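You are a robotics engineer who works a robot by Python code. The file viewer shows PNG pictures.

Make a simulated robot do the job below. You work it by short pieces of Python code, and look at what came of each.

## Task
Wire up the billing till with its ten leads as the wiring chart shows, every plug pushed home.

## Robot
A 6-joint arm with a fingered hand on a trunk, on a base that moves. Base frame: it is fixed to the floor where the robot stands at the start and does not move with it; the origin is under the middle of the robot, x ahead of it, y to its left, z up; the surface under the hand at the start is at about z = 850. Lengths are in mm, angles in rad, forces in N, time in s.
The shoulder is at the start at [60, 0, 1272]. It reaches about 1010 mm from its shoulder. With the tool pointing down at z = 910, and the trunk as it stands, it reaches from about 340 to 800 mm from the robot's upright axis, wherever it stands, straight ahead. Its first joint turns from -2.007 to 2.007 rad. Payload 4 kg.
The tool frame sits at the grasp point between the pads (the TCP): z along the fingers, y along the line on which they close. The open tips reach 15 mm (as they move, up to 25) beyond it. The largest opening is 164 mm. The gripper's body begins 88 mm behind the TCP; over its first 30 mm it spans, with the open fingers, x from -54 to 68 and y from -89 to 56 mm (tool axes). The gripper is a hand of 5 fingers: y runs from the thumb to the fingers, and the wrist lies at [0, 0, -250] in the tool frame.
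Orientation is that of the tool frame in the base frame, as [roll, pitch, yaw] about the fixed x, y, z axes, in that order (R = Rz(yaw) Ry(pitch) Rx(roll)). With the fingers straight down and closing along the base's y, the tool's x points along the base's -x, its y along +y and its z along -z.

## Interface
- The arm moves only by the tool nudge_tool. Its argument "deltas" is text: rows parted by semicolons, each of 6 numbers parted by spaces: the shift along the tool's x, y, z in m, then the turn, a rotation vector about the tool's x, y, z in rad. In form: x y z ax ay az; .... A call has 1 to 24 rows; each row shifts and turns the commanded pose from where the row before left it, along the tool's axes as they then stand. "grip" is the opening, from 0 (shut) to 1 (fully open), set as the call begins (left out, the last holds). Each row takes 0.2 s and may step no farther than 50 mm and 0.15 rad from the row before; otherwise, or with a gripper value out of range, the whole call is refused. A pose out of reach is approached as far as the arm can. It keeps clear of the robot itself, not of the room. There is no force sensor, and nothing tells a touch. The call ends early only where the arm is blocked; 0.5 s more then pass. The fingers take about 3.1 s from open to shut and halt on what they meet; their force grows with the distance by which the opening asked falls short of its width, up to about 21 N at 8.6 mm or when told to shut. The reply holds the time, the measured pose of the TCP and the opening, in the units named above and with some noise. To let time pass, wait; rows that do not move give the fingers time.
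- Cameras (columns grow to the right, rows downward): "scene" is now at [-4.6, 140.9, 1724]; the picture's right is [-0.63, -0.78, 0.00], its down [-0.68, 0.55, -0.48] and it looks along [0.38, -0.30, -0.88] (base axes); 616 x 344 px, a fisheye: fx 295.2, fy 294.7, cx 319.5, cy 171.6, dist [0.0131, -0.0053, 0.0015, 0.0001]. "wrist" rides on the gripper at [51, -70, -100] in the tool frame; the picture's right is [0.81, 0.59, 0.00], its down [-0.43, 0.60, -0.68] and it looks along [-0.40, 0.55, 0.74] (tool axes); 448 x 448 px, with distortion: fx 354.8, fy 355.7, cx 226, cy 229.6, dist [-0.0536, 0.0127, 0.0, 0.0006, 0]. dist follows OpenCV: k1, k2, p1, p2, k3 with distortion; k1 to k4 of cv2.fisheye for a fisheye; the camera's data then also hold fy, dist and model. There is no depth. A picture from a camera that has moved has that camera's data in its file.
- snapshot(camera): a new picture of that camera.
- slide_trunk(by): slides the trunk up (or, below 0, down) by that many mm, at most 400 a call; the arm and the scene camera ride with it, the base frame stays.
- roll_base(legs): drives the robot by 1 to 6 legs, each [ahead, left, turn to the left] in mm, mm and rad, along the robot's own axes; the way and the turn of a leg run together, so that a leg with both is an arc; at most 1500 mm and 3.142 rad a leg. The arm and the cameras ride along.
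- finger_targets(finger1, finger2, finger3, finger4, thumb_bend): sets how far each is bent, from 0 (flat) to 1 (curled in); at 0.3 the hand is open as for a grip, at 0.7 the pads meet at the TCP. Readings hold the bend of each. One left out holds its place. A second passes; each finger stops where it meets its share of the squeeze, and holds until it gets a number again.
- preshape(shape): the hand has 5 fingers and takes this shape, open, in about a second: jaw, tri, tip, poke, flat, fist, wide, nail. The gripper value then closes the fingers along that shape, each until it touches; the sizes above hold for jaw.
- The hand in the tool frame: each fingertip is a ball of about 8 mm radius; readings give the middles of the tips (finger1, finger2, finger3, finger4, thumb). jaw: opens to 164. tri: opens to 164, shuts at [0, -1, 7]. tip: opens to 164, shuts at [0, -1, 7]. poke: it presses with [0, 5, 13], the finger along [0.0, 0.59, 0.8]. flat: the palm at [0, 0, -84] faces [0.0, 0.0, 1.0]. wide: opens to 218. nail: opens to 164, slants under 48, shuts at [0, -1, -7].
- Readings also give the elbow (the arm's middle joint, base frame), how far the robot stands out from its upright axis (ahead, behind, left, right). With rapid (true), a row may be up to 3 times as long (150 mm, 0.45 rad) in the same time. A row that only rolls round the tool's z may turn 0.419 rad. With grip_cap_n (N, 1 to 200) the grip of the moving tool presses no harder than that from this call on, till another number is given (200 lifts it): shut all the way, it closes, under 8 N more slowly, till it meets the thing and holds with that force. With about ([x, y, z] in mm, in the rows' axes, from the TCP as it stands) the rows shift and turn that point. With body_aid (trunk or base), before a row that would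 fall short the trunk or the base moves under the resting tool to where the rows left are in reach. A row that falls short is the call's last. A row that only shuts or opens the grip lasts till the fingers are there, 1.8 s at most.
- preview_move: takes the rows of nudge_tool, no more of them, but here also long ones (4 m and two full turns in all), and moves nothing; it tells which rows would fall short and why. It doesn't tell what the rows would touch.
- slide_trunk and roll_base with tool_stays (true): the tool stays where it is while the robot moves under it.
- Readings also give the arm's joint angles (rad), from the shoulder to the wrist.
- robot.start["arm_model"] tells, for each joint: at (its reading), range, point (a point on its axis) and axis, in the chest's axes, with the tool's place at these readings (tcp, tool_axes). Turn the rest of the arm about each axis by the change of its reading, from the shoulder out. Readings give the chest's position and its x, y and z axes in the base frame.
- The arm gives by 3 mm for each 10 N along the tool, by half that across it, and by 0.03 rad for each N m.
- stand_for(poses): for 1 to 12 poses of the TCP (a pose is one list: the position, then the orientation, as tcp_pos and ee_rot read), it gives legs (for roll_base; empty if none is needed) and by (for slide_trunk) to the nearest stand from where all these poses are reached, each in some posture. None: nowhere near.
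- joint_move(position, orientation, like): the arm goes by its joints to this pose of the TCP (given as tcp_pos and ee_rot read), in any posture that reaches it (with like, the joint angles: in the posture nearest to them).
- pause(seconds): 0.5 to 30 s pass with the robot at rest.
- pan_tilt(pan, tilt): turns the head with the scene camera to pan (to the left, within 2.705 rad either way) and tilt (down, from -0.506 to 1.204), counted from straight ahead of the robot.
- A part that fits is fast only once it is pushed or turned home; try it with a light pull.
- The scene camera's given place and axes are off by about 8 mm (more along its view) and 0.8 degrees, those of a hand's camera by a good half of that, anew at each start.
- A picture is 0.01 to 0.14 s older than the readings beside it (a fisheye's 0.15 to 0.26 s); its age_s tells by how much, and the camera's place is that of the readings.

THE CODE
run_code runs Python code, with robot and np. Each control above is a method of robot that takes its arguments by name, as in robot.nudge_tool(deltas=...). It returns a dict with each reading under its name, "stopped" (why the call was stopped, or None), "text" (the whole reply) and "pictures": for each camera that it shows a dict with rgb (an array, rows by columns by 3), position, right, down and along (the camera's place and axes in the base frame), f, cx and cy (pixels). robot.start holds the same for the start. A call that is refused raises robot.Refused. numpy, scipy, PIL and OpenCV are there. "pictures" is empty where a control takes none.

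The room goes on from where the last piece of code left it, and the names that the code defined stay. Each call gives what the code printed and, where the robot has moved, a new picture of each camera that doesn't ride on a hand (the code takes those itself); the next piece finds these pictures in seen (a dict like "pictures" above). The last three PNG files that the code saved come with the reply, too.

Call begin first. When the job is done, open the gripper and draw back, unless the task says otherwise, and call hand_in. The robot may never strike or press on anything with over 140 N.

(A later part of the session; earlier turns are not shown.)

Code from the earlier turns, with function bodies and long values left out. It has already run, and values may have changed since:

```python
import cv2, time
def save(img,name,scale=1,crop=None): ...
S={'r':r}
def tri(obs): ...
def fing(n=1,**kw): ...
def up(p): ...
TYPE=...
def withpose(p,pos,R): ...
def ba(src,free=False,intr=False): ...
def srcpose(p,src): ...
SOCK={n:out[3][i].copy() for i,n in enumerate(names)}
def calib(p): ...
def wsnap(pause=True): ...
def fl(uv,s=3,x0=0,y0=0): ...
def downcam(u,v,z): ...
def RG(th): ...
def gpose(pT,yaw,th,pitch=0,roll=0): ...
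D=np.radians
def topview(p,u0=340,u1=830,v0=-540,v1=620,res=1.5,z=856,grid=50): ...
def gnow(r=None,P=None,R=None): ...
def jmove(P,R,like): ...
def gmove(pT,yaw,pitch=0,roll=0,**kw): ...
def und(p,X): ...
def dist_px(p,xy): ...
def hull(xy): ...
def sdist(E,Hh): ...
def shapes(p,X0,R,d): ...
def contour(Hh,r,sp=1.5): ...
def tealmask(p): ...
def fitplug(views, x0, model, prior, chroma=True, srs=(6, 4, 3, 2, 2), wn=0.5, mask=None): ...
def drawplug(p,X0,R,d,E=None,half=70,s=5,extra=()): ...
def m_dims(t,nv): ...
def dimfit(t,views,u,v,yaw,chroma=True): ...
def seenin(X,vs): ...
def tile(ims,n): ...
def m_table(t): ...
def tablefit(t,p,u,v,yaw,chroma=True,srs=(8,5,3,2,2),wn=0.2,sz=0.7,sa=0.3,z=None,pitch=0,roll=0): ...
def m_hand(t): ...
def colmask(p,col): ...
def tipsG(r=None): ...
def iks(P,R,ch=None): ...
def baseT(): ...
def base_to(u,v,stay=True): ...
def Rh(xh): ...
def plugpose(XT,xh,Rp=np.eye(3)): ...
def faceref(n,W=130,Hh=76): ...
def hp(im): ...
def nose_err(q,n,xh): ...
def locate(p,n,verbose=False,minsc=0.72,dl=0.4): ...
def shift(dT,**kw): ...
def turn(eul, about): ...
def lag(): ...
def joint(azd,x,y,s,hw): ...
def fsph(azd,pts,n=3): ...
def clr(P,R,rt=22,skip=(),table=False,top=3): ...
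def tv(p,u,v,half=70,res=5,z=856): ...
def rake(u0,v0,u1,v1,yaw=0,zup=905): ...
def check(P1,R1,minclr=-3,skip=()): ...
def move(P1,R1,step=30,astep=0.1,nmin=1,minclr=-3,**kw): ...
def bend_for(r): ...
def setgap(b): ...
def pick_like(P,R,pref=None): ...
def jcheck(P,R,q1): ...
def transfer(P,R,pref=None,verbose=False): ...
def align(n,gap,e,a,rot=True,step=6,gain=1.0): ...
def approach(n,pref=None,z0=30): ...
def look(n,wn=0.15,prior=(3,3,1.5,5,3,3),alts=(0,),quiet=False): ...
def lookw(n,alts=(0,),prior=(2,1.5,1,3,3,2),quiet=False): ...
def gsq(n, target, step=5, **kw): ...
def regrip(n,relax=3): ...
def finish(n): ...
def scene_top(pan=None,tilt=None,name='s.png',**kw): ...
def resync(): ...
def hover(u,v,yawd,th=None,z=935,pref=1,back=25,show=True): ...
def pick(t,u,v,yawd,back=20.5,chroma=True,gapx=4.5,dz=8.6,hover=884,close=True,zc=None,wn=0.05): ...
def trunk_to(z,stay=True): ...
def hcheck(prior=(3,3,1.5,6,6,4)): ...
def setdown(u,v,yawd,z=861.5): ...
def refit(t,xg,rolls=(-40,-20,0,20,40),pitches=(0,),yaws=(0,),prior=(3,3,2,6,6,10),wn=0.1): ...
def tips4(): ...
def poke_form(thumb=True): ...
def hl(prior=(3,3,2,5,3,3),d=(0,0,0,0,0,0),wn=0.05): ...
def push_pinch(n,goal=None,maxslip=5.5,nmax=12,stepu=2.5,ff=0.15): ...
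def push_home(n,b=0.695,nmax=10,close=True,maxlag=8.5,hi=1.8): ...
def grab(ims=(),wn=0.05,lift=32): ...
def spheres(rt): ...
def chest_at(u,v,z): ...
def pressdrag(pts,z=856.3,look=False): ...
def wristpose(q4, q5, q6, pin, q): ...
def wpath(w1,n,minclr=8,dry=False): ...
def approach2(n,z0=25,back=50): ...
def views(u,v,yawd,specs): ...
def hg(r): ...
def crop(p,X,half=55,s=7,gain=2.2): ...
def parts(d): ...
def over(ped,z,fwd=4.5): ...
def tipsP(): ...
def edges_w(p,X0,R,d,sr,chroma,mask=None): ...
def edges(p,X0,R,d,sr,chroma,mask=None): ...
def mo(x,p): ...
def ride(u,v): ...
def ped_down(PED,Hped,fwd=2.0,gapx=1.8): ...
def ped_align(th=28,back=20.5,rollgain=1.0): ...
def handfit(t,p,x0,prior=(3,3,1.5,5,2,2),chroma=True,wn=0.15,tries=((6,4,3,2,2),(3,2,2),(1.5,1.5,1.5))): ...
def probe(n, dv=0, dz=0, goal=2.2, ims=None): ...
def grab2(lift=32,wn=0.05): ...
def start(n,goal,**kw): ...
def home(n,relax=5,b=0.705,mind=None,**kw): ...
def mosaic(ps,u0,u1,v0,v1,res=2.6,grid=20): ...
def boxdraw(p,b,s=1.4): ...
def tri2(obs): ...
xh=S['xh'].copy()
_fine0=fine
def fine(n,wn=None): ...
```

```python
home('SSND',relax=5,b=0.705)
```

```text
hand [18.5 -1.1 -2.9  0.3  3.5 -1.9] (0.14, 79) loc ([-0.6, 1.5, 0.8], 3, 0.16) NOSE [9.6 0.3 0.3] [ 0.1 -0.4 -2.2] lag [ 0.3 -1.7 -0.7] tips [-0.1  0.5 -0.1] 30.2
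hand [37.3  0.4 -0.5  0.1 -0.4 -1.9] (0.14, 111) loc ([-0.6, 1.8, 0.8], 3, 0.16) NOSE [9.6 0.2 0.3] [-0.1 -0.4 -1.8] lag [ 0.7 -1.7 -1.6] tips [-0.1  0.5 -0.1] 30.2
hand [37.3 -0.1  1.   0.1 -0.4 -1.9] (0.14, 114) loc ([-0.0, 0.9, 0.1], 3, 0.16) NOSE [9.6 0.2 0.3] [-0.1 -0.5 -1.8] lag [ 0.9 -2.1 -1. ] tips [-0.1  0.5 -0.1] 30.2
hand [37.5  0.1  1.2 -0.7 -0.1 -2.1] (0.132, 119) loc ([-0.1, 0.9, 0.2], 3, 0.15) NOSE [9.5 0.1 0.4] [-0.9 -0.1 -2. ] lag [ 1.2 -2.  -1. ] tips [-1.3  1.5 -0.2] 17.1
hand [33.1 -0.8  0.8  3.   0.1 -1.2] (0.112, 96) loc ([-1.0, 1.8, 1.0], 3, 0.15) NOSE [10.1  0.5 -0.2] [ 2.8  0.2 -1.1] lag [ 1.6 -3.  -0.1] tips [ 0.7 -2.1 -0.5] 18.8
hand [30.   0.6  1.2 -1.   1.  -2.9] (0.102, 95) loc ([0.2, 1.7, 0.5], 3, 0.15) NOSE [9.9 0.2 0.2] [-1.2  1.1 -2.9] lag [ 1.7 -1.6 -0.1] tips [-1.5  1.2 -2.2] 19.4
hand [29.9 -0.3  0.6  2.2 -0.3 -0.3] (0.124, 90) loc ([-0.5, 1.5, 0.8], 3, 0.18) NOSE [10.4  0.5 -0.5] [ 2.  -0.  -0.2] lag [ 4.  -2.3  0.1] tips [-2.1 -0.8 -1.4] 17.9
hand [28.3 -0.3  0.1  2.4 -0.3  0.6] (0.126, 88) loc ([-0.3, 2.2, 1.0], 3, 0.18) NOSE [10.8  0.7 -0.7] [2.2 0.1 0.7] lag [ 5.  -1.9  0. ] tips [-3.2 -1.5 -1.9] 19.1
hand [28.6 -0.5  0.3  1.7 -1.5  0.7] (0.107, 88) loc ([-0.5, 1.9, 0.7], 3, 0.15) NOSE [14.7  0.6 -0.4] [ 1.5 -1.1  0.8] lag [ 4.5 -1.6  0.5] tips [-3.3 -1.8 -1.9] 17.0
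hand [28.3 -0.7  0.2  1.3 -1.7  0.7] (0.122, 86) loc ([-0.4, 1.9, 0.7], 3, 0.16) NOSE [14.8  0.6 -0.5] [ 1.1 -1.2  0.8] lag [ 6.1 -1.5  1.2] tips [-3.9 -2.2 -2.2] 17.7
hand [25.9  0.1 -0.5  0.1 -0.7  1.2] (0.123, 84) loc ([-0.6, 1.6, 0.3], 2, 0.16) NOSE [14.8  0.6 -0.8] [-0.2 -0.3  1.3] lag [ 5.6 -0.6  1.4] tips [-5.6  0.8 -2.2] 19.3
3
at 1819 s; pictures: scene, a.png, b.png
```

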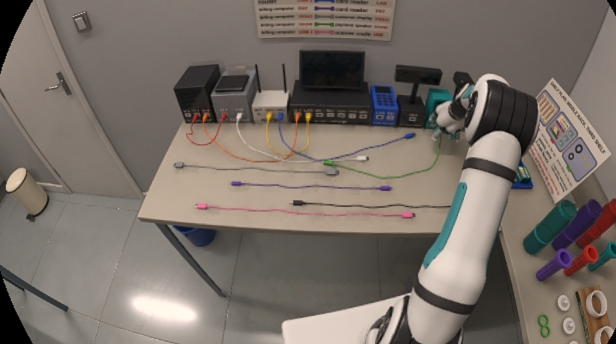

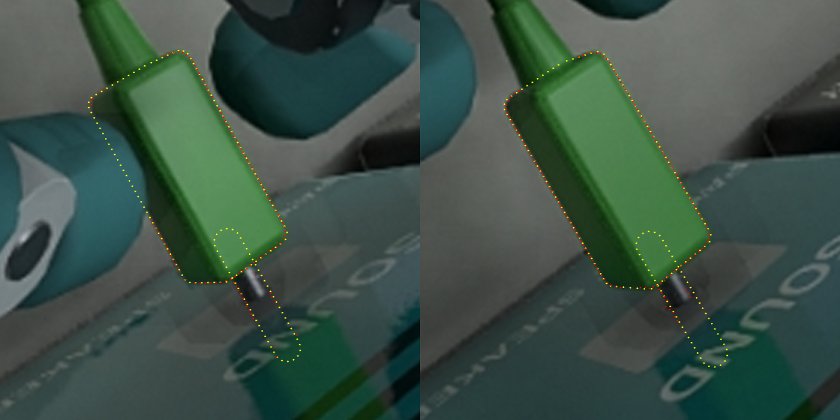

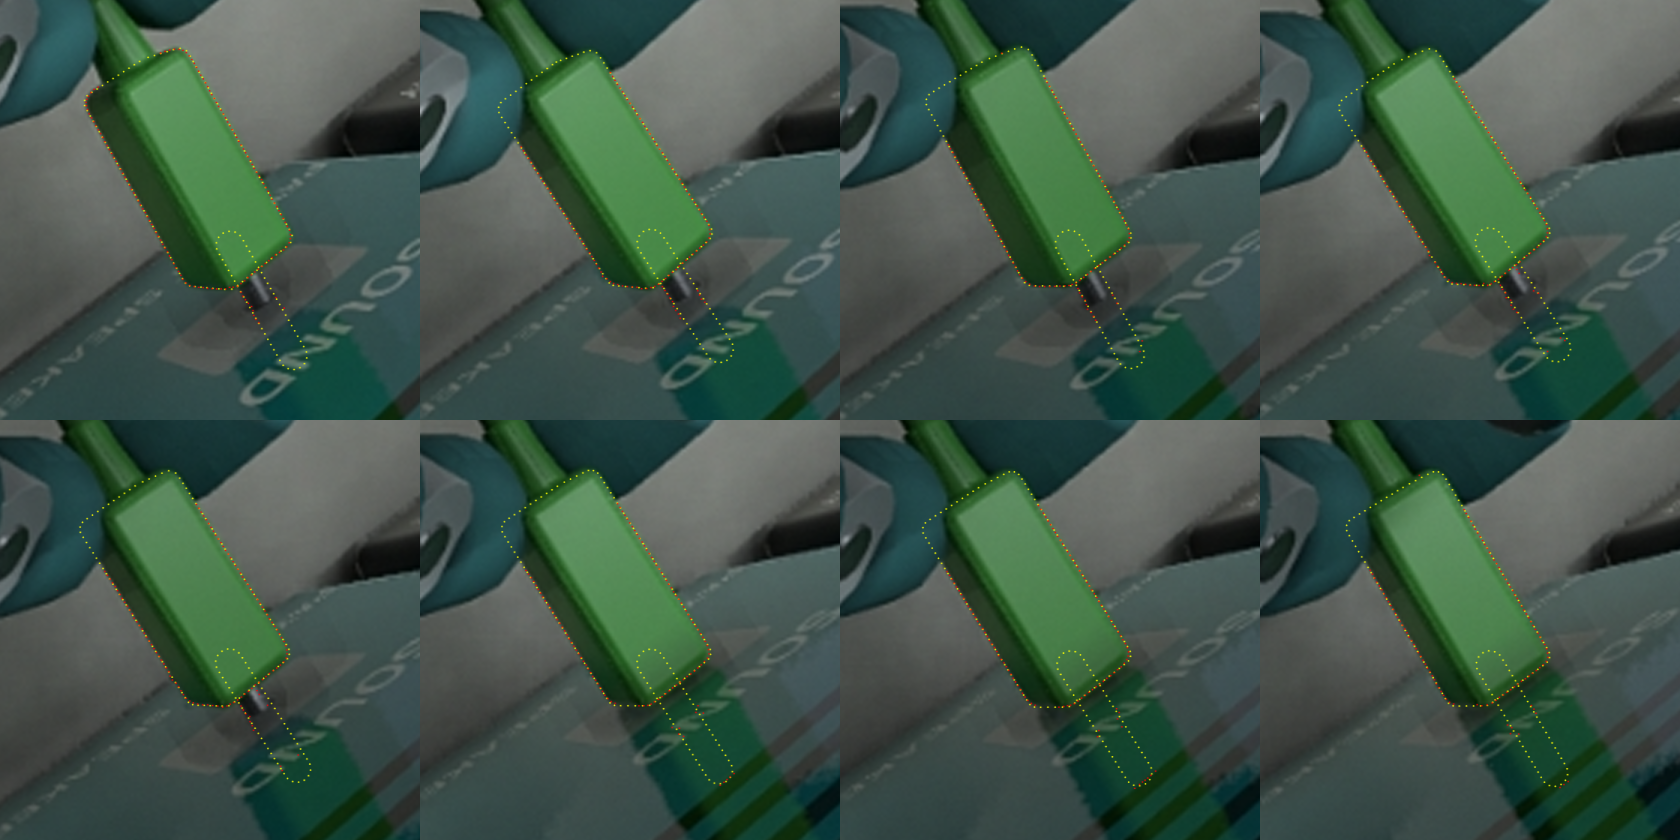

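```python
finish('SSND')
shift([-40,0,10],step=25)
trunk_to(1170); resync()
scene_top(u0=340,u1=830,v0=-560,v1=300,res=1.7)
print(S['r']['joint angles'])
```

```text
hand [33.1 -1.2 -7.6 -0.  -0.7  0.9] (0.145, 92) loc ([0.0, 2.2, 0.4], 3, 0.16) NOSE [14.7  0.4 -0.3] [-0.2 -0.7  1. ] lag [-0.1 -1.8 -0.9] tips [-0.5  0.2  0.4] 33.6
FINAL depth 14.7 of 14.3
[0.686, 0.555, 0.0, 1.738, 0.614, 0.398, 2.19]
at 1828 s; pictures: scene, c.png, s.png
```

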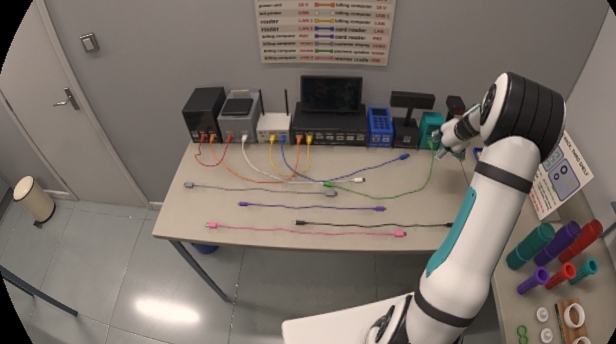

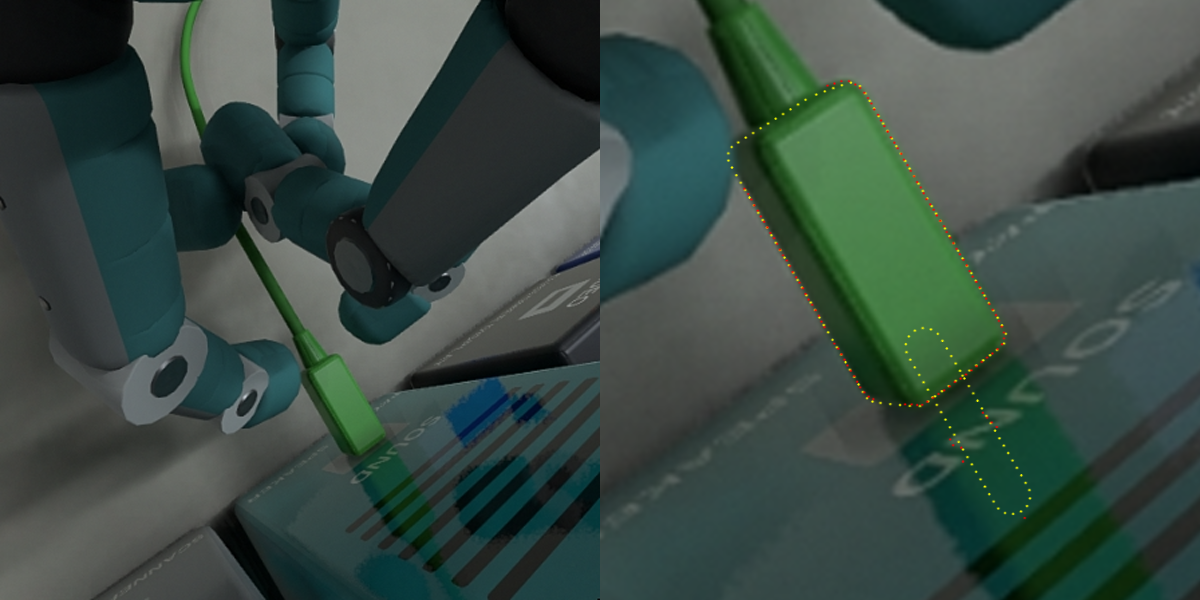

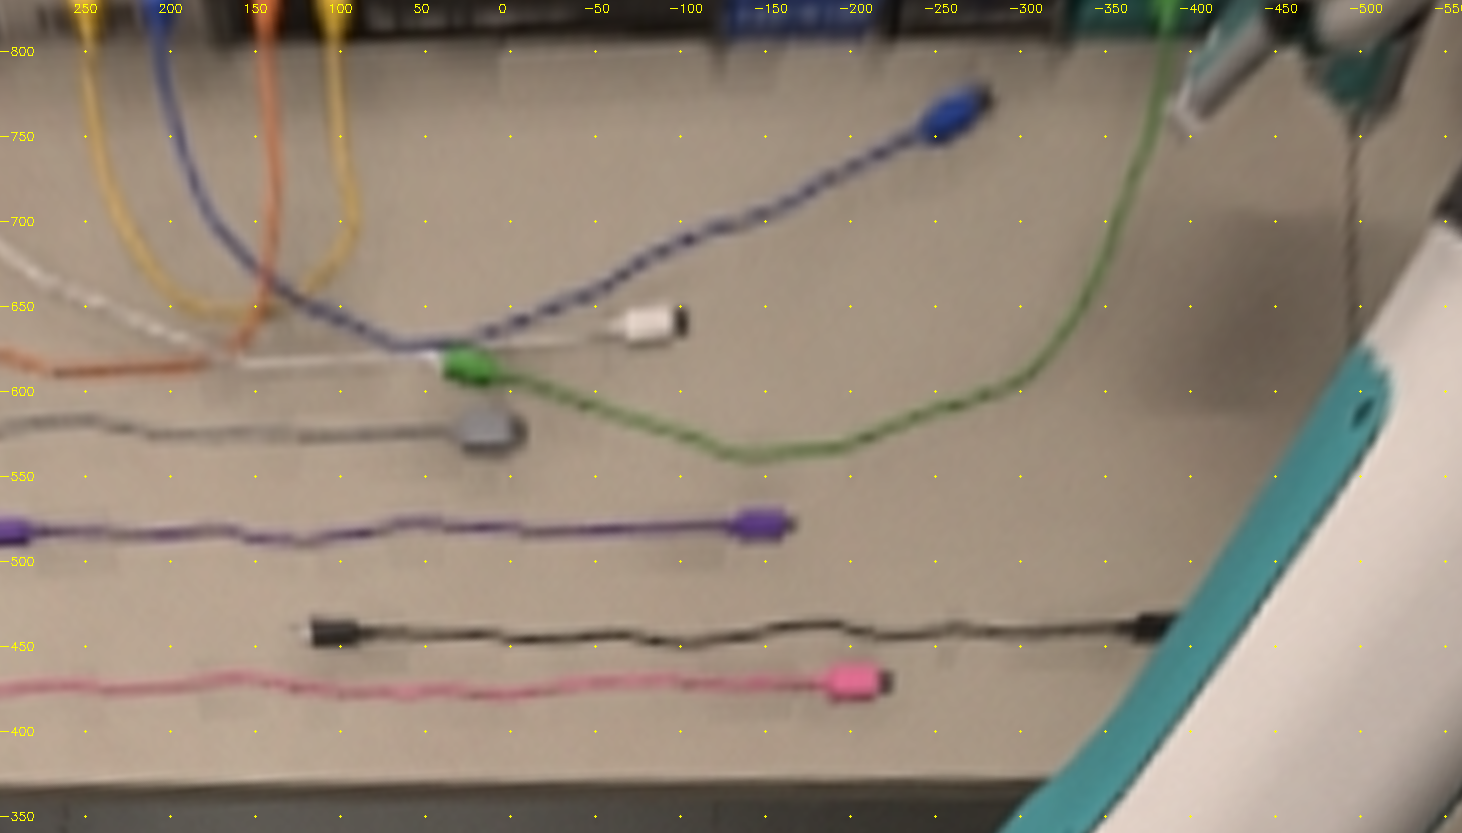

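```python
gmove([640,-250,975],0)
hover(638,-98,-83,th=29,z=935,show=False)
print(S['r']['joint angles'])
p1=S['p']
gmove([600,20,935],D(-90)); p2=wsnap()
gmove([590,70,935],D(-90)); p3=wsnap()
save(mosaic([p1,p2,p3],540,700,-130,130,res=4.5,grid=10),'a.png')
```

```text
clear at pick [(9.0, 'c2', 'table'), (9.0, 'c3', 'table')]
to [-0.08  0.73  0.    1.58 -0.59  1.02 -1.01] (78.3, 'c2', 'table') 915 
[-0.079, 0.731, 0.0, 1.583, -0.59, 1.026, -1.005]
at 1841 s; pictures: scene, a.png
```

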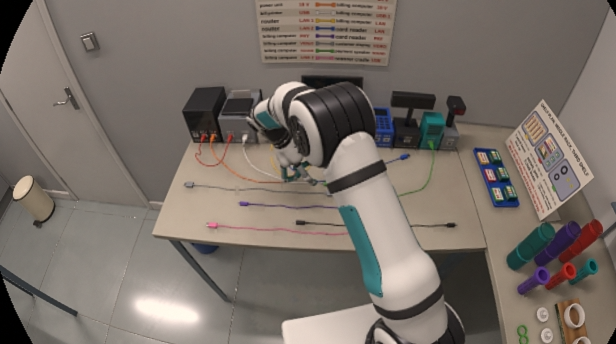

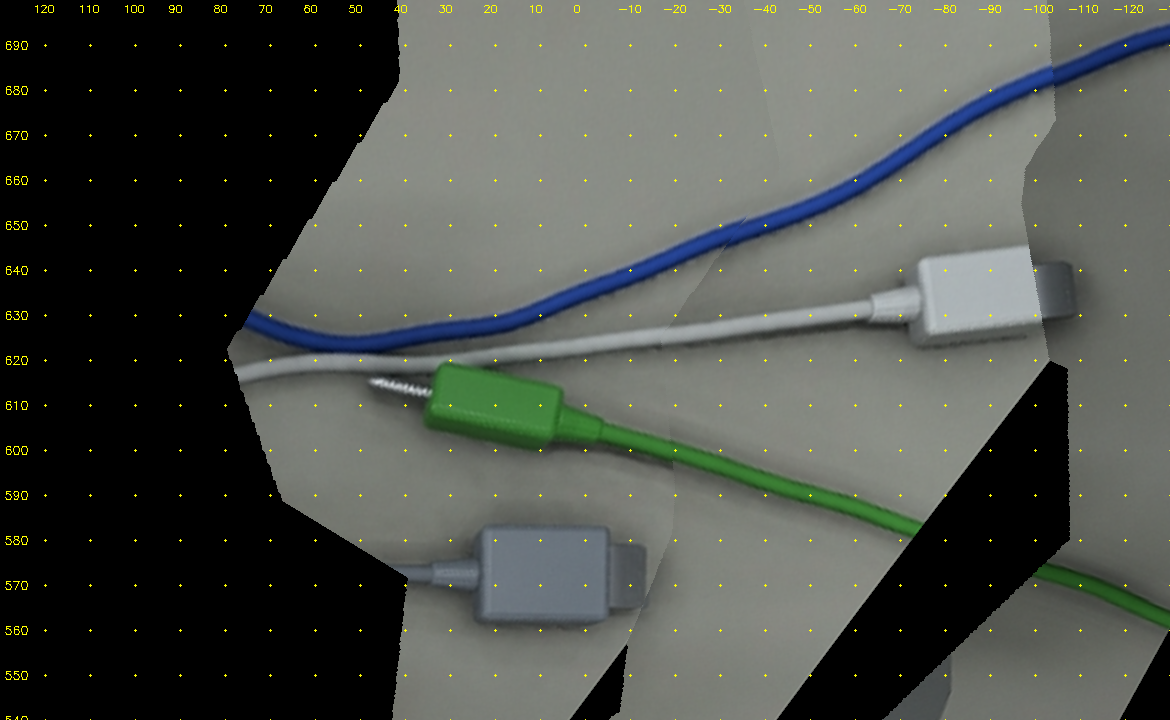

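```python
gmove([568,20,890],D(-90)); p=wsnap()
x,im,st=tablefit('vid',p,572,-4,-90,False,(5,3,2,2),wn=0.3); PED=x.copy(); print(x.round(1),st); save(im,'a.png',0.7)
gmove([625,-60,905],D(-85))
pick('usbw',636,-100,-83,back=20.5,dz=7.6,gapx=2.2,close=False,chroma=False,wn=0.3)
```

```text
[570.7  -4.8 856.6 -91.3   0.   -0. ] (159, 0.266)
table [635.8 -98.8 855.4 -83.1  -0.   -0. ] (154, 0.194)
low [ 19.5  -1.3 -15.3  -0.6  -0.    0. ] (136, 0.236, 67)
down 858.7 [21.  -0.1 -3.3  0.5 -0.  -0. ] (169, 0.198, 95) [[-1.7, -19.2, -0.3], [0.8, 19.7, 0.2]]
at 1850 s; pictures: scene, a.png, b.png
```

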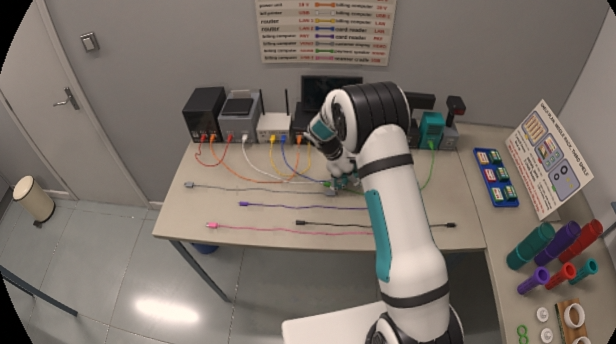

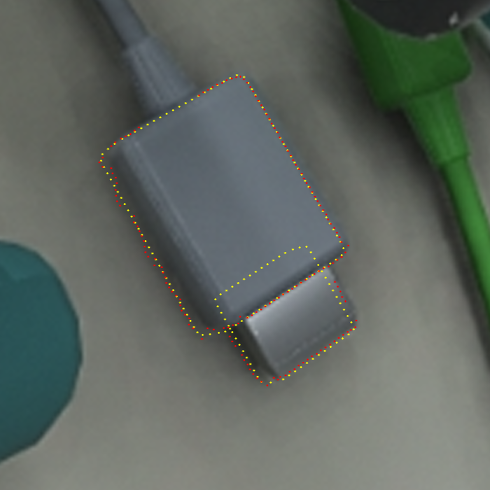

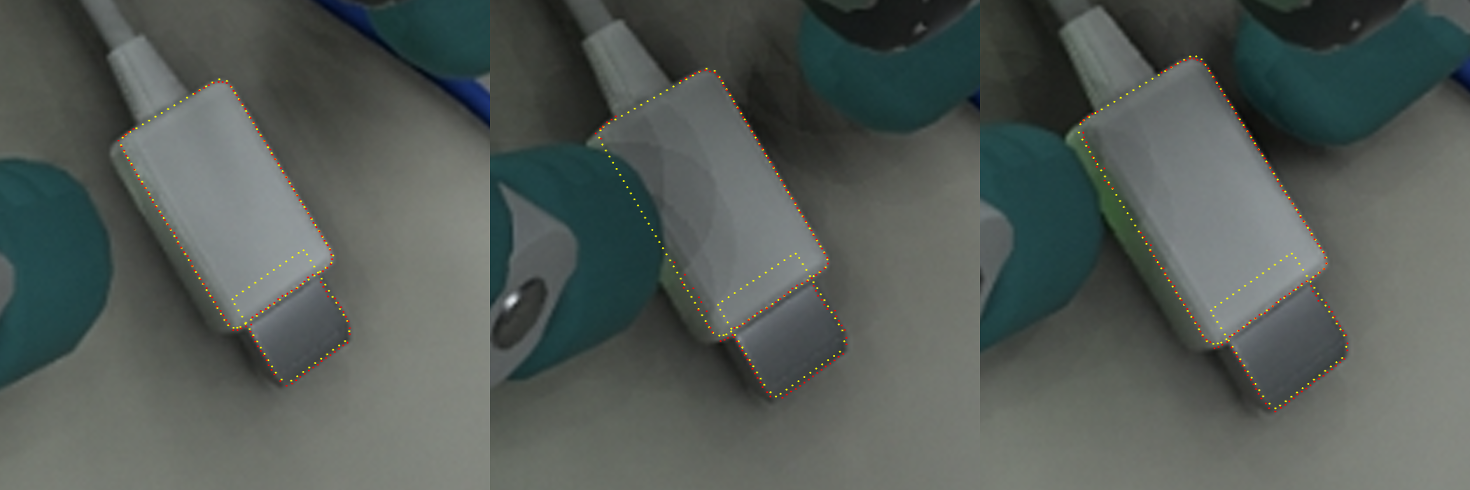

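```python
S['t']='usbs'
fing(2,finger1=1.0,finger4=1.0); print(tipsG().round(1).tolist())
shift([0,0,6],step=3); shift([0,0,20],step=8)
tg=tipsG(); c=tg.mean(0); yw=np.degrees(np.arctan2(tg[0,0]-tg[1,0],tg[1,1]-tg[0,1])); rl=np.degrees(np.arctan2(tg[1,2]-tg[0,2],tg[1,1]-tg[0,1]))
im=refit('usbs',np.array([c[0]+21.5,c[1]+21*D(yw)+0.7,c[2]-4,yw,1,rl]),rolls=(rl,),pitches=(-4,0,4),yaws=(-3,3),wn=0.5); print(tipsP())
save(np.hstack([cv2.resize(up(S['p']),(700,700),interpolation=cv2.INTER_CUBIC),im]),'a.png',0.8)
```

```text
[[-1.9, -13.8, 1.6], [-0.6, 16.1, 0.8]]
refit [19.6 -0.9 -5.3 -1.4 -2.1  0.5] (131, 0.166, 70) [[-3.8, -15.0, 0.2], [0.2, 14.6, 0.5]]
[[-22.8, -14.6, 6.4], [-19.6, 15.1, 6.3]]
at 1854 s; pictures: scene, a.png
```

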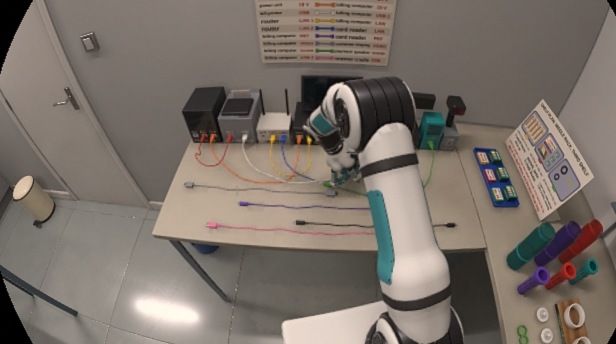

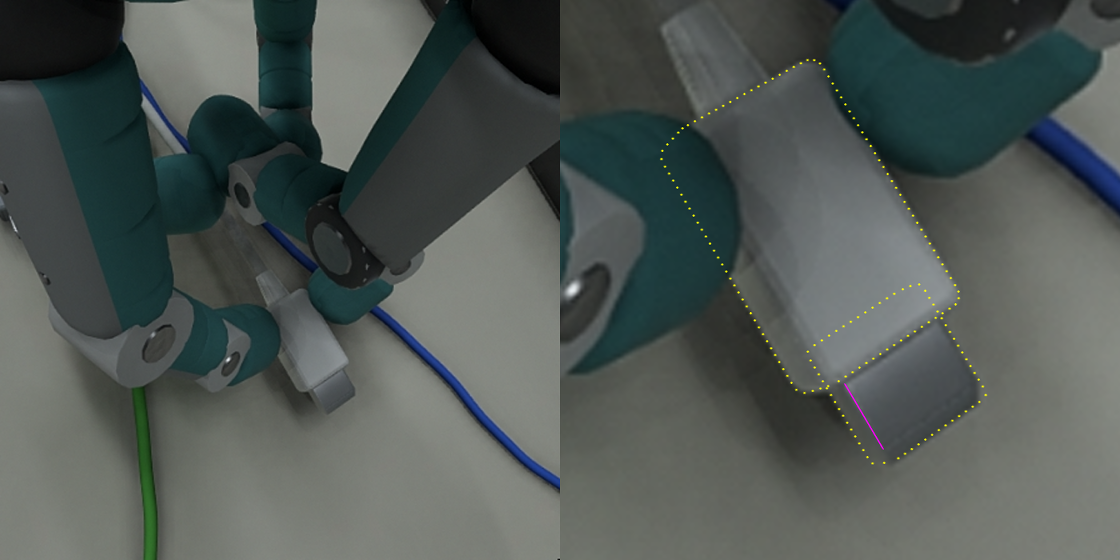

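```python
gmove([600,-40,884],D(-90),step=8); gmove([572,10,884],D(-92),step=8); gmove([568,40,884],D(-92),step=6); gmove([571,16,884],D(-91),step=6)
im=hl(wn=0.5,prior=(2,2,2,4,4,5)); print(tipsP())
save(np.hstack([cv2.resize(up(S['p']),(700,700),interpolation=cv2.INTER_CUBIC),im]),'a.png',0.8)
```

```text
hand [19.7 -0.9 -5.1 -1.7 -3.1  0.5] (0.173, 72) [[-3.8, -15.0, 0.2], [0.2, 14.6, 0.5]] tips over centre 6.6 gap 29.9 z 882.8
[[-22.7, -14.7, 6.7], [-19.6, 15.0, 6.5]]
at 1862 s; pictures: scene, a.png
```

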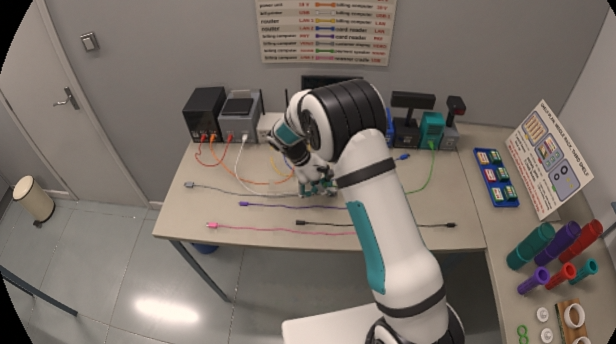

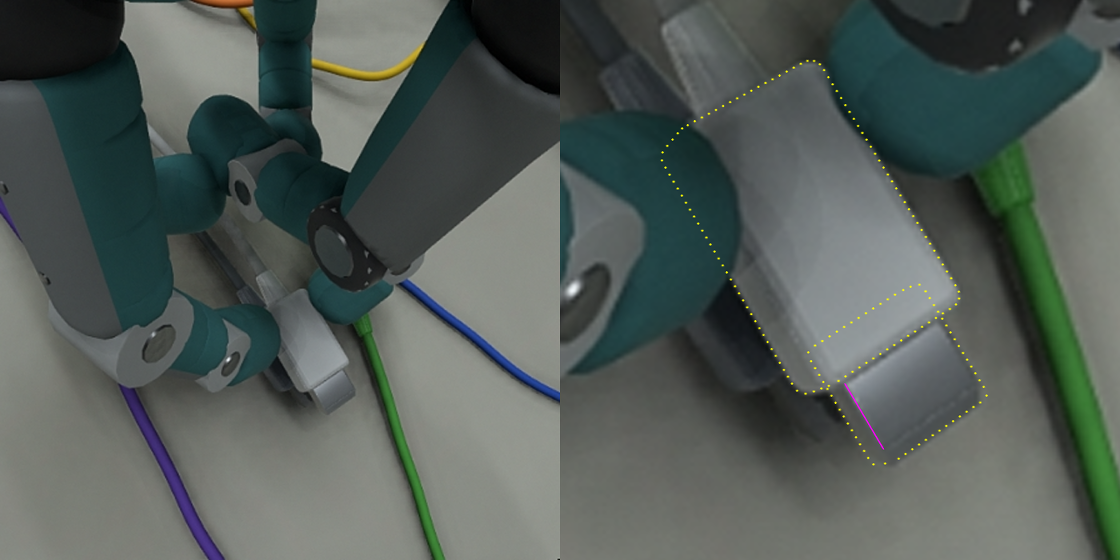

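```python
ped_down(PED,10.4,fwd=1.0)
```

```text
hand [19.6 -0.9 -5.2 -1.7 -2.9  0.5] (0.173, 72) [[-3.8, -15.0, 0.2], [0.2, 14.6, 0.5]] tips over centre 6.6 gap 29.9 z 882.3
err [ 0.3  0.8 -0.3]
refit [20.4 -1.2 -3.1 -1.6 -2.1  6. ] (168, 0.199, 88) [[0.9, -19.3, 0.5], [1.9, 20.0, 0.8]]
[[-18.8, -18.1, 6.2], [-18.8, 21.0, 2.5]]
on [571.1  -7.4 866.8 -91.3  -2.4   6.1] expected z 865.5
at 1866 s; pictures: scene, b.png
```

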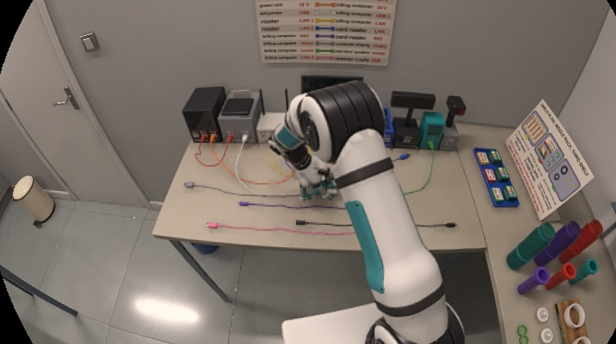

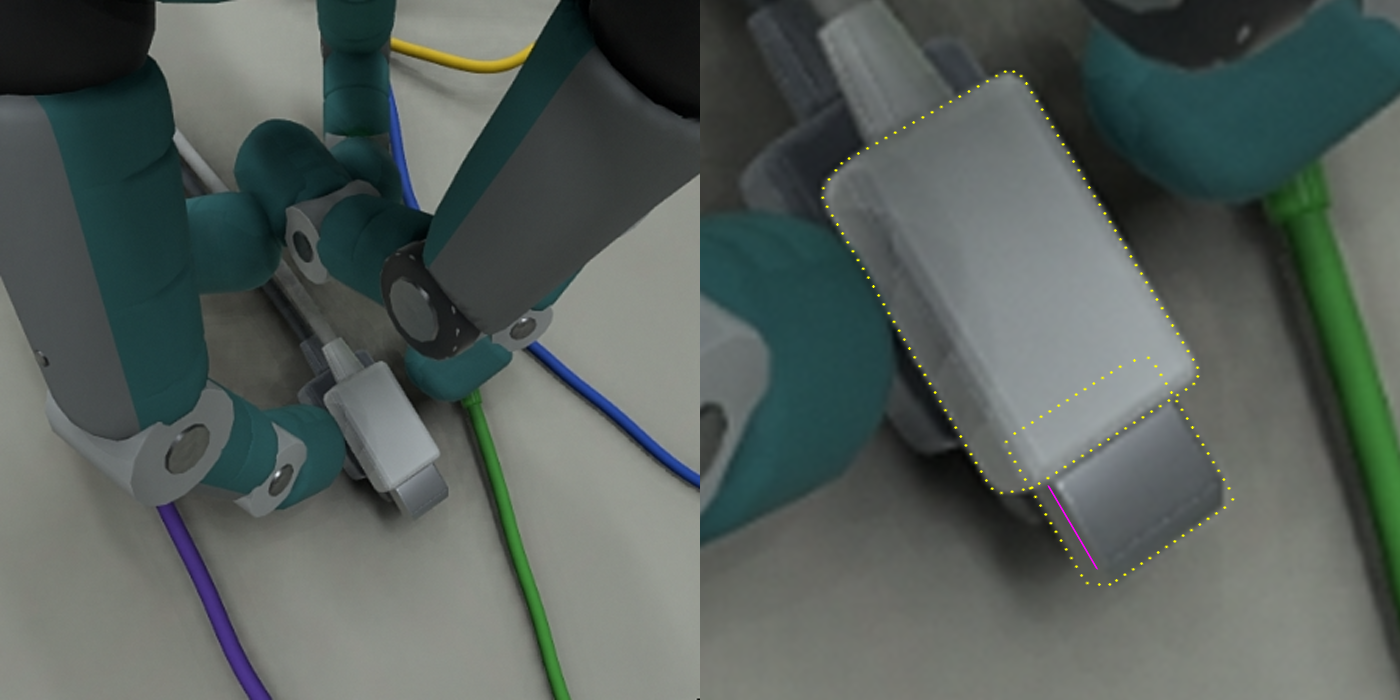

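```python
S['on'][4:]=0; S['on'][2]=866.8; ped_align(29,20.5,0); S['xh'][5]=0; im=hl(wn=.5); print(tipsP()); save(im,'a.png',0.7)
```

```text
refit [19.6 -0.3  0.4 -0.2 -2.2 -7. ] (173, 0.148, 107) [[0.9, -19.3, 0.5], [1.7, 18.6, 1.1]]
[[-18.7, -19.1, -1.5], [-18.0, 18.5, 3.7]]
on [571.4  -6.  867.1 -91.2  -2.5  -7. ]
hand [19.7 -0.3  0.2 -0.1 -2.1 -0. ] (0.149, 106) [[0.9, -19.3, 0.5], [1.7, 18.6, 1.1]] tips over centre 1.3 gap 37.9 z 866.7
[[-18.7, -19.0, 1.0], [-18.0, 18.9, 1.6]]
at 1868 s; pictures: scene, b.png, a.png
```

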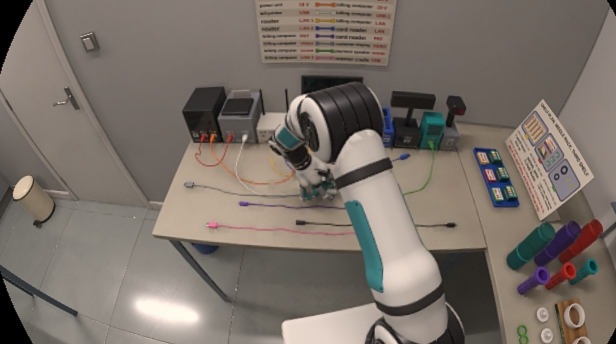

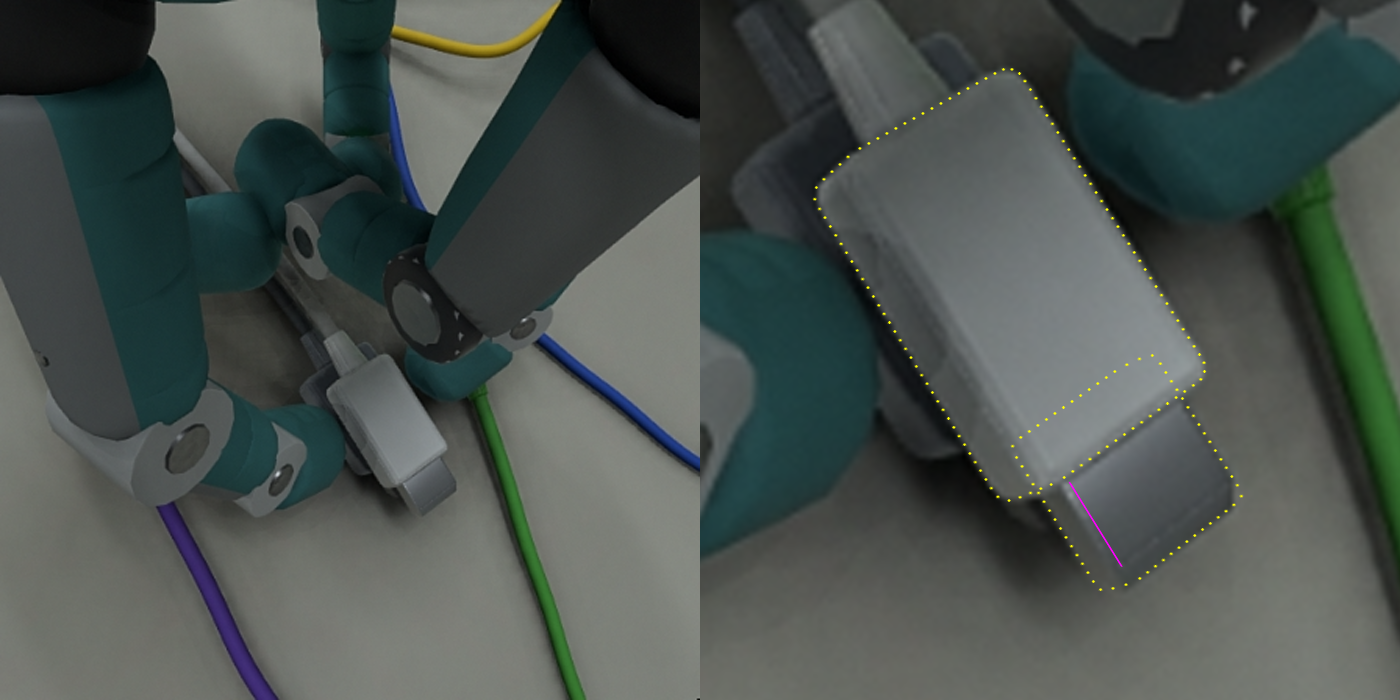

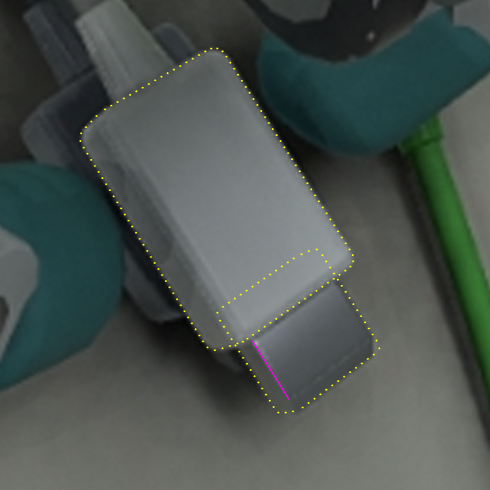

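```python
shift([0,1.2,-0.3],step=2); S['xh'][0]+=1.2
grab(wn=.5,lift=16); print(tipsP())
```

```text
hand [16.8 -0.1  0.6  0.4 -0.6 -0. ] (0.149, 73) [[-3.6, -13.5, 2.2], [-3.5, 13.8, 1.0]] tips over centre 1.2 gap 27.3 z 865.6
hand [15.9 -0.   0.4  1.2  1.6 -0. ] (0.223, 55) [[-4.5, -14.0, 1.2], [-4.2, 14.3, 0.8]] tips over centre -0.0 gap 28.3 z 887.6
[[-20.7, -13.5, 0.2], [-19.8, 14.8, -0.2]]
at 1875 s; pictures: scene, b.png
```

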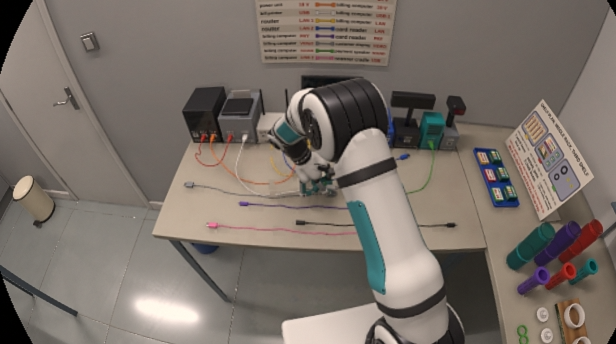

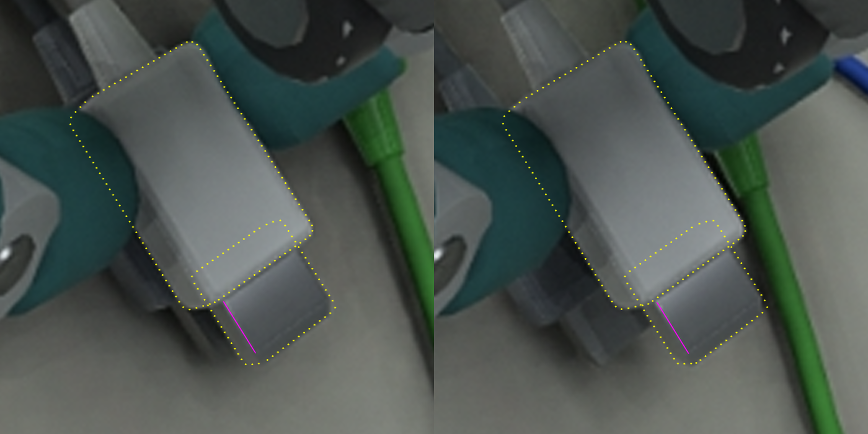

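```python
gmove([585,-5,905],D(-70),step=12); gmove([630,0,918],D(-40),step=15); gmove([680,35,920],D(-12),step=15); gmove([705,55,920],D(0),step=15)
print(S['r']['joint angles'])
trunk_to(1060); resync()
im=hl(wn=.5); print(tipsP())
approach2('CU1'); save(np.hstack([cv2.resize(up(S['p']),(700,700),interpolation=cv2.INTER_CUBIC),S['im']]),'a.png',0.8)
```

```text
[-0.101, 0.67, 0.0, 1.745, -0.614, 0.298, -2.243]
hand [16.3  0.1 -0.6  0.3  2.4  0. ] (0.23, 50) [[-4.5, -14.0, 1.2], [-4.2, 14.3, 0.8]] tips over centre 0.7 gap 28.3 z 919.8
[[-20.9, -14.0, 0.9], [-20.4, 14.3, 0.5]]
hand [16.2  0.2 -1.   0.8  3.5  0. ] (131, 0.175, 59)
hand [16.2  0.1 -0.7  0.2  2.9  0. ] (0.178, 58) loc ([1.2, 0.9, -0.6], 10, 0.12) NOSE [-20.4   1.3  -0.3] [-0.4 -0.2 -0. ] lag [ 0.4 -1.4  0.5] tips [-4.4  0.2  1. ]
hand [16.3 -0.1 -0.4 -0.1  2.1  0. ] (0.191, 55) loc ([0.5, 1.2, -0.2], 13, 0.14) NOSE [-9.8 -0.8  0.3] [-0.7 -1.  -0.1] lag [ 0.3 -1.   0.8] tips [-4.4  0.2  1. ]
hand [16.3  0.1 -0.8 -0.   2.1  0. ] (0.203, 56) loc ([0.6, 0.8, -0.3], 12, 0.17) NOSE [-2.7  0.1 -0.3] [-0.7 -1.1 -0.1] lag [ 0.6 -1.   0.7] tips [-4.4  0.2  1. ]
[-0.073, 0.67, 0.0, 1.531, -0.426, 0.435, -2.466]
at 1889 s; pictures: scene, b.png, a.png
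```

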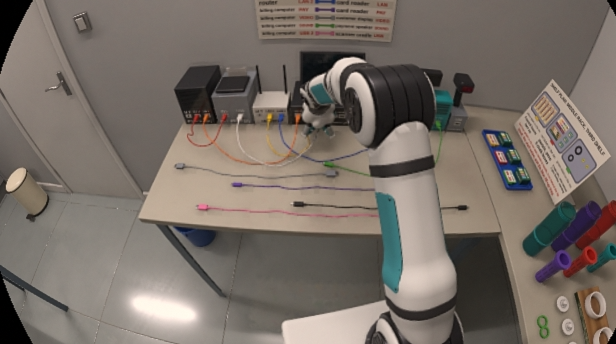

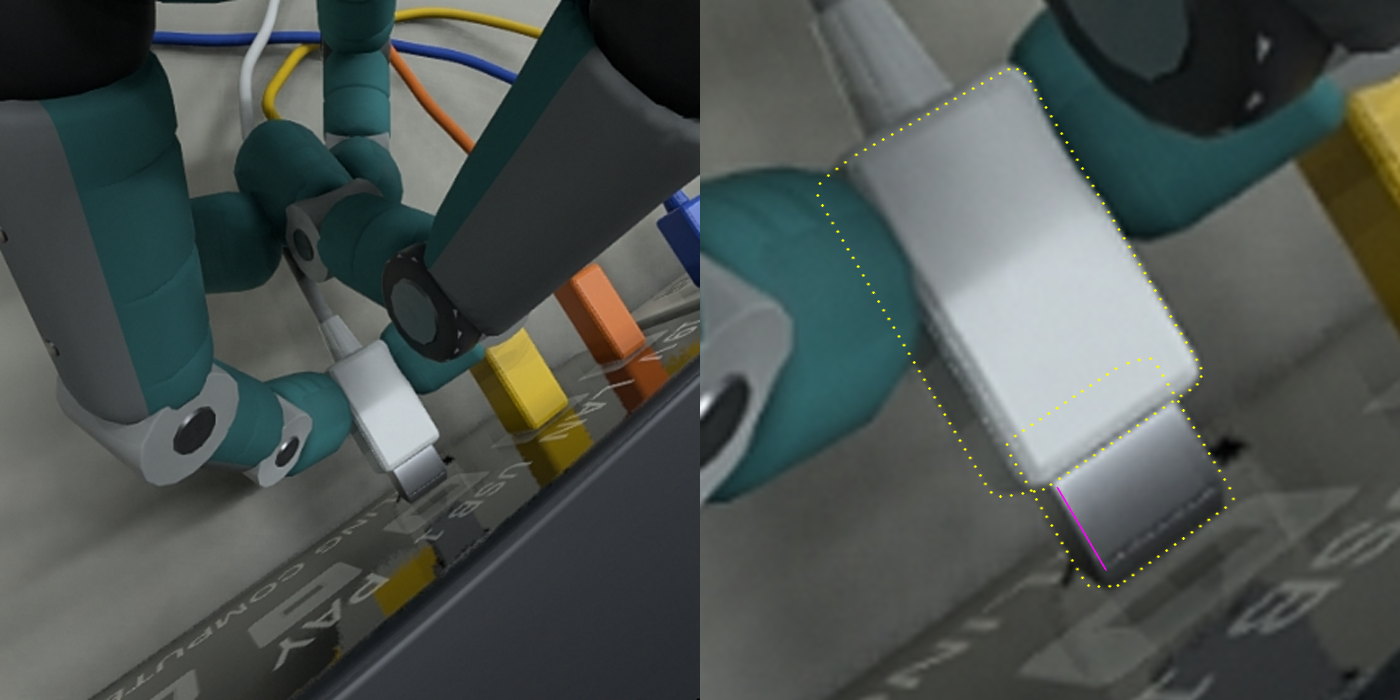

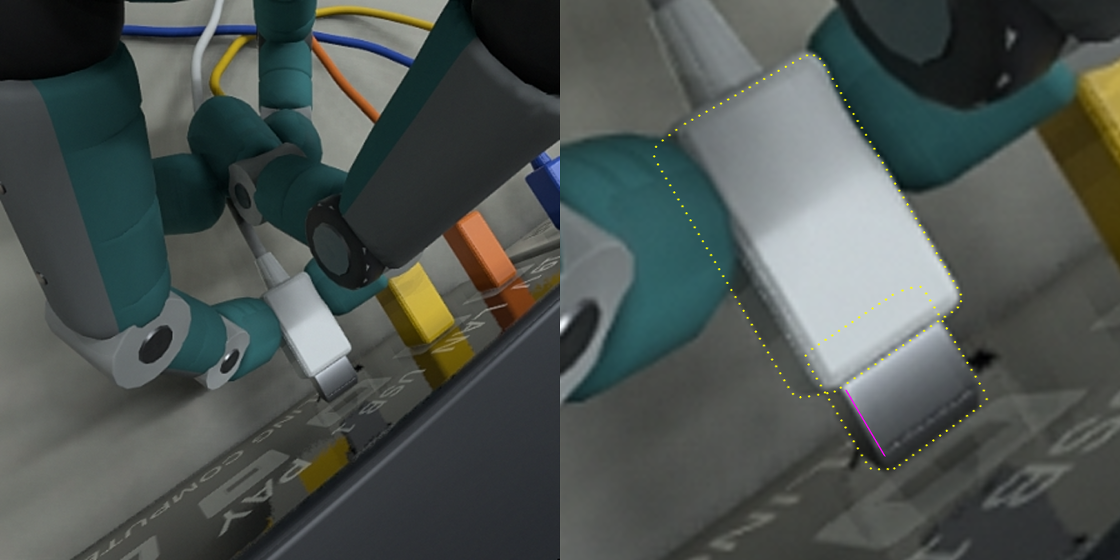

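```python
XH0=S['xh'].copy()
push_pinch('CU1',goal=4.2,maxslip=2.5,nmax=7)
```

```text
hand [15.9  0.1 -0.6 -0.7 -0.4  0. ] (0.151, 64) loc ([0.5, 0.8, 0.1], 10, 0.16) NOSE [ 0.1 -0.6  0.1] [-1.3 -3.6  0. ] lag [-0.1 -0.4  1.1] tips [-4.4  0.2  1. ]
hand [15.3  0.7 -1.5  0.7 -0.3  0. ] (0.112, 70) loc ([0.8, 1.2, -0.2], 10, 0.14) NOSE [ 1.2  0.6 -1.2] [ 0.2 -3.5 -0.1] lag [ 0.6 -0.4  1.4] tips [-5.1  0.2  0.8]
hand [13.8  1.1 -2.4  1.4  1.1  0. ] (0.103, 71) loc ([0.9, 0.2, 0.1], 10, 0.13) NOSE [ 1.2  0.9 -1.7] [ 0.9 -1.9 -0.2] lag [1.7 0.  1.8] tips [-6.2  0.2  1.4]
hand [13.2  1.2 -3.4  1.4  3.3  0. ] (0.091, 70) loc ([0.6, 0.4, -0.4], 10, 0.15) NOSE [ 2.5  0.9 -1.7] [ 0.8  0.3 -0.1] lag [1.4 0.2 1.3] tips [-6.2  0.2  1.4]
hand [11.8  0.7 -3.8  0.3  5.3  0. ] (0.101, 69) loc ([0.5, 0.4, -0.7], 7, 0.17) NOSE [ 2.7  0.9 -1.7] [-0.2  2.3 -0.1] lag [ 2.2 -0.2  0.7] tips [-6.8  0.3  0.9]
hand [10.7  0.7 -4.1  0.5  6.   0. ] (0.092, 71) loc ([1.0, 1.1, -0.6], 7, 0.17) NOSE [ 2.9  1.2 -2.3] [-0.1  3.  -0. ] lag [ 2.5 -0.4  0.2] tips [-9.  -0.5  0.7]
hand [10.2  0.9 -3.6  1.4  4.9  0. ] (0.135, 62) loc ([0.6, 1.3, -0.3], 7, 0.18) NOSE [ 3.8  1.2 -2.5] [ 0.8  1.9 -0. ] lag [ 2.6 -0.1  0.4] tips [-9.  -0.5  0.7]
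slip 1.5
at 1897 s; pictures: scene, b.png
```

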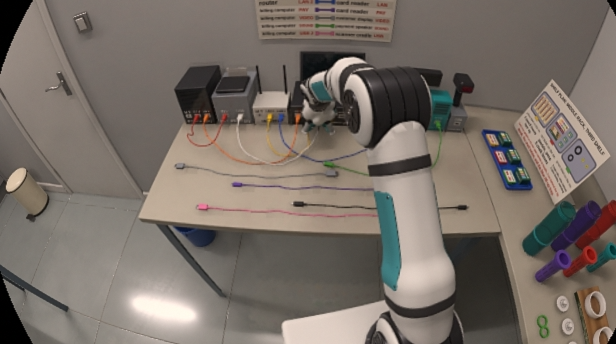

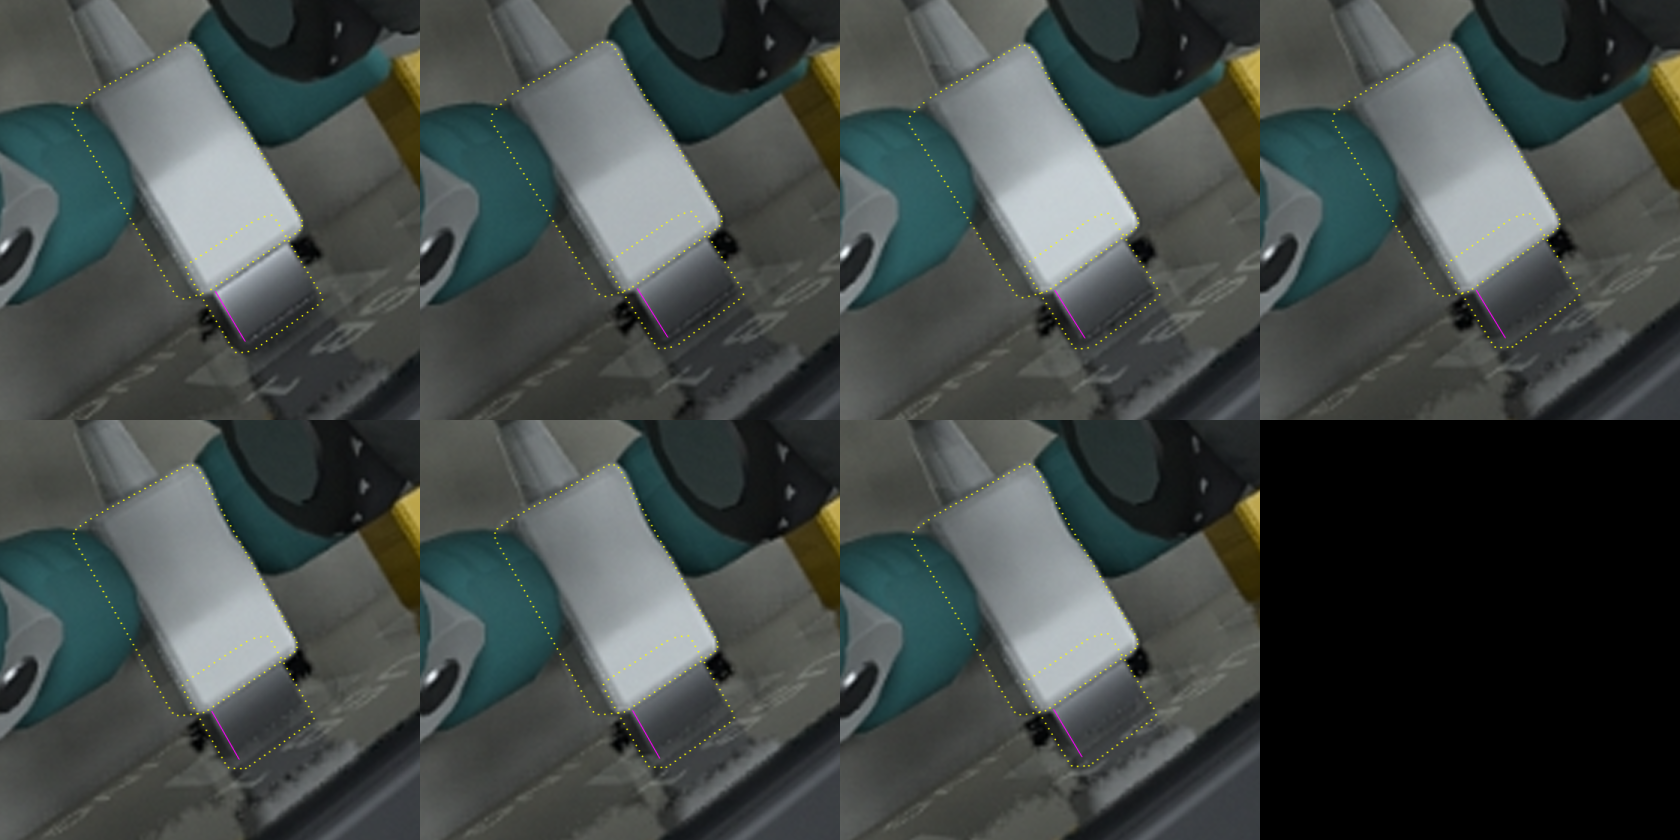

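```python
shift([1.5,0,0],step=2,minclr=-4); e,a=look('CU1',0.001,alts=(0,-1.8))
im=up(S['p']); z=cv2.resize(im[215:345,195:325],(900,900),interpolation=cv2.INTER_CUBIC)
z=np.clip((z/255.)**0.6*255,0,255).astype(np.uint8)
save(np.hstack([z,cv2.resize(S['im'],(900,900))]),'a.png',0.9)
```

```text
hand [ 9.6  0.8 -3.7  1.2  4.1  0. ] (0.118, 65) loc ([-0.2, 2.0, -0.3], 7, 0.17) NOSE [ 4.1  1.1 -2.3] [ 0.5  1.1 -0.1] lag [ 3.2 -0.2  0.2] tips [-9.   0.6  0.3]
at 1898 s; pictures: scene, a.png
```

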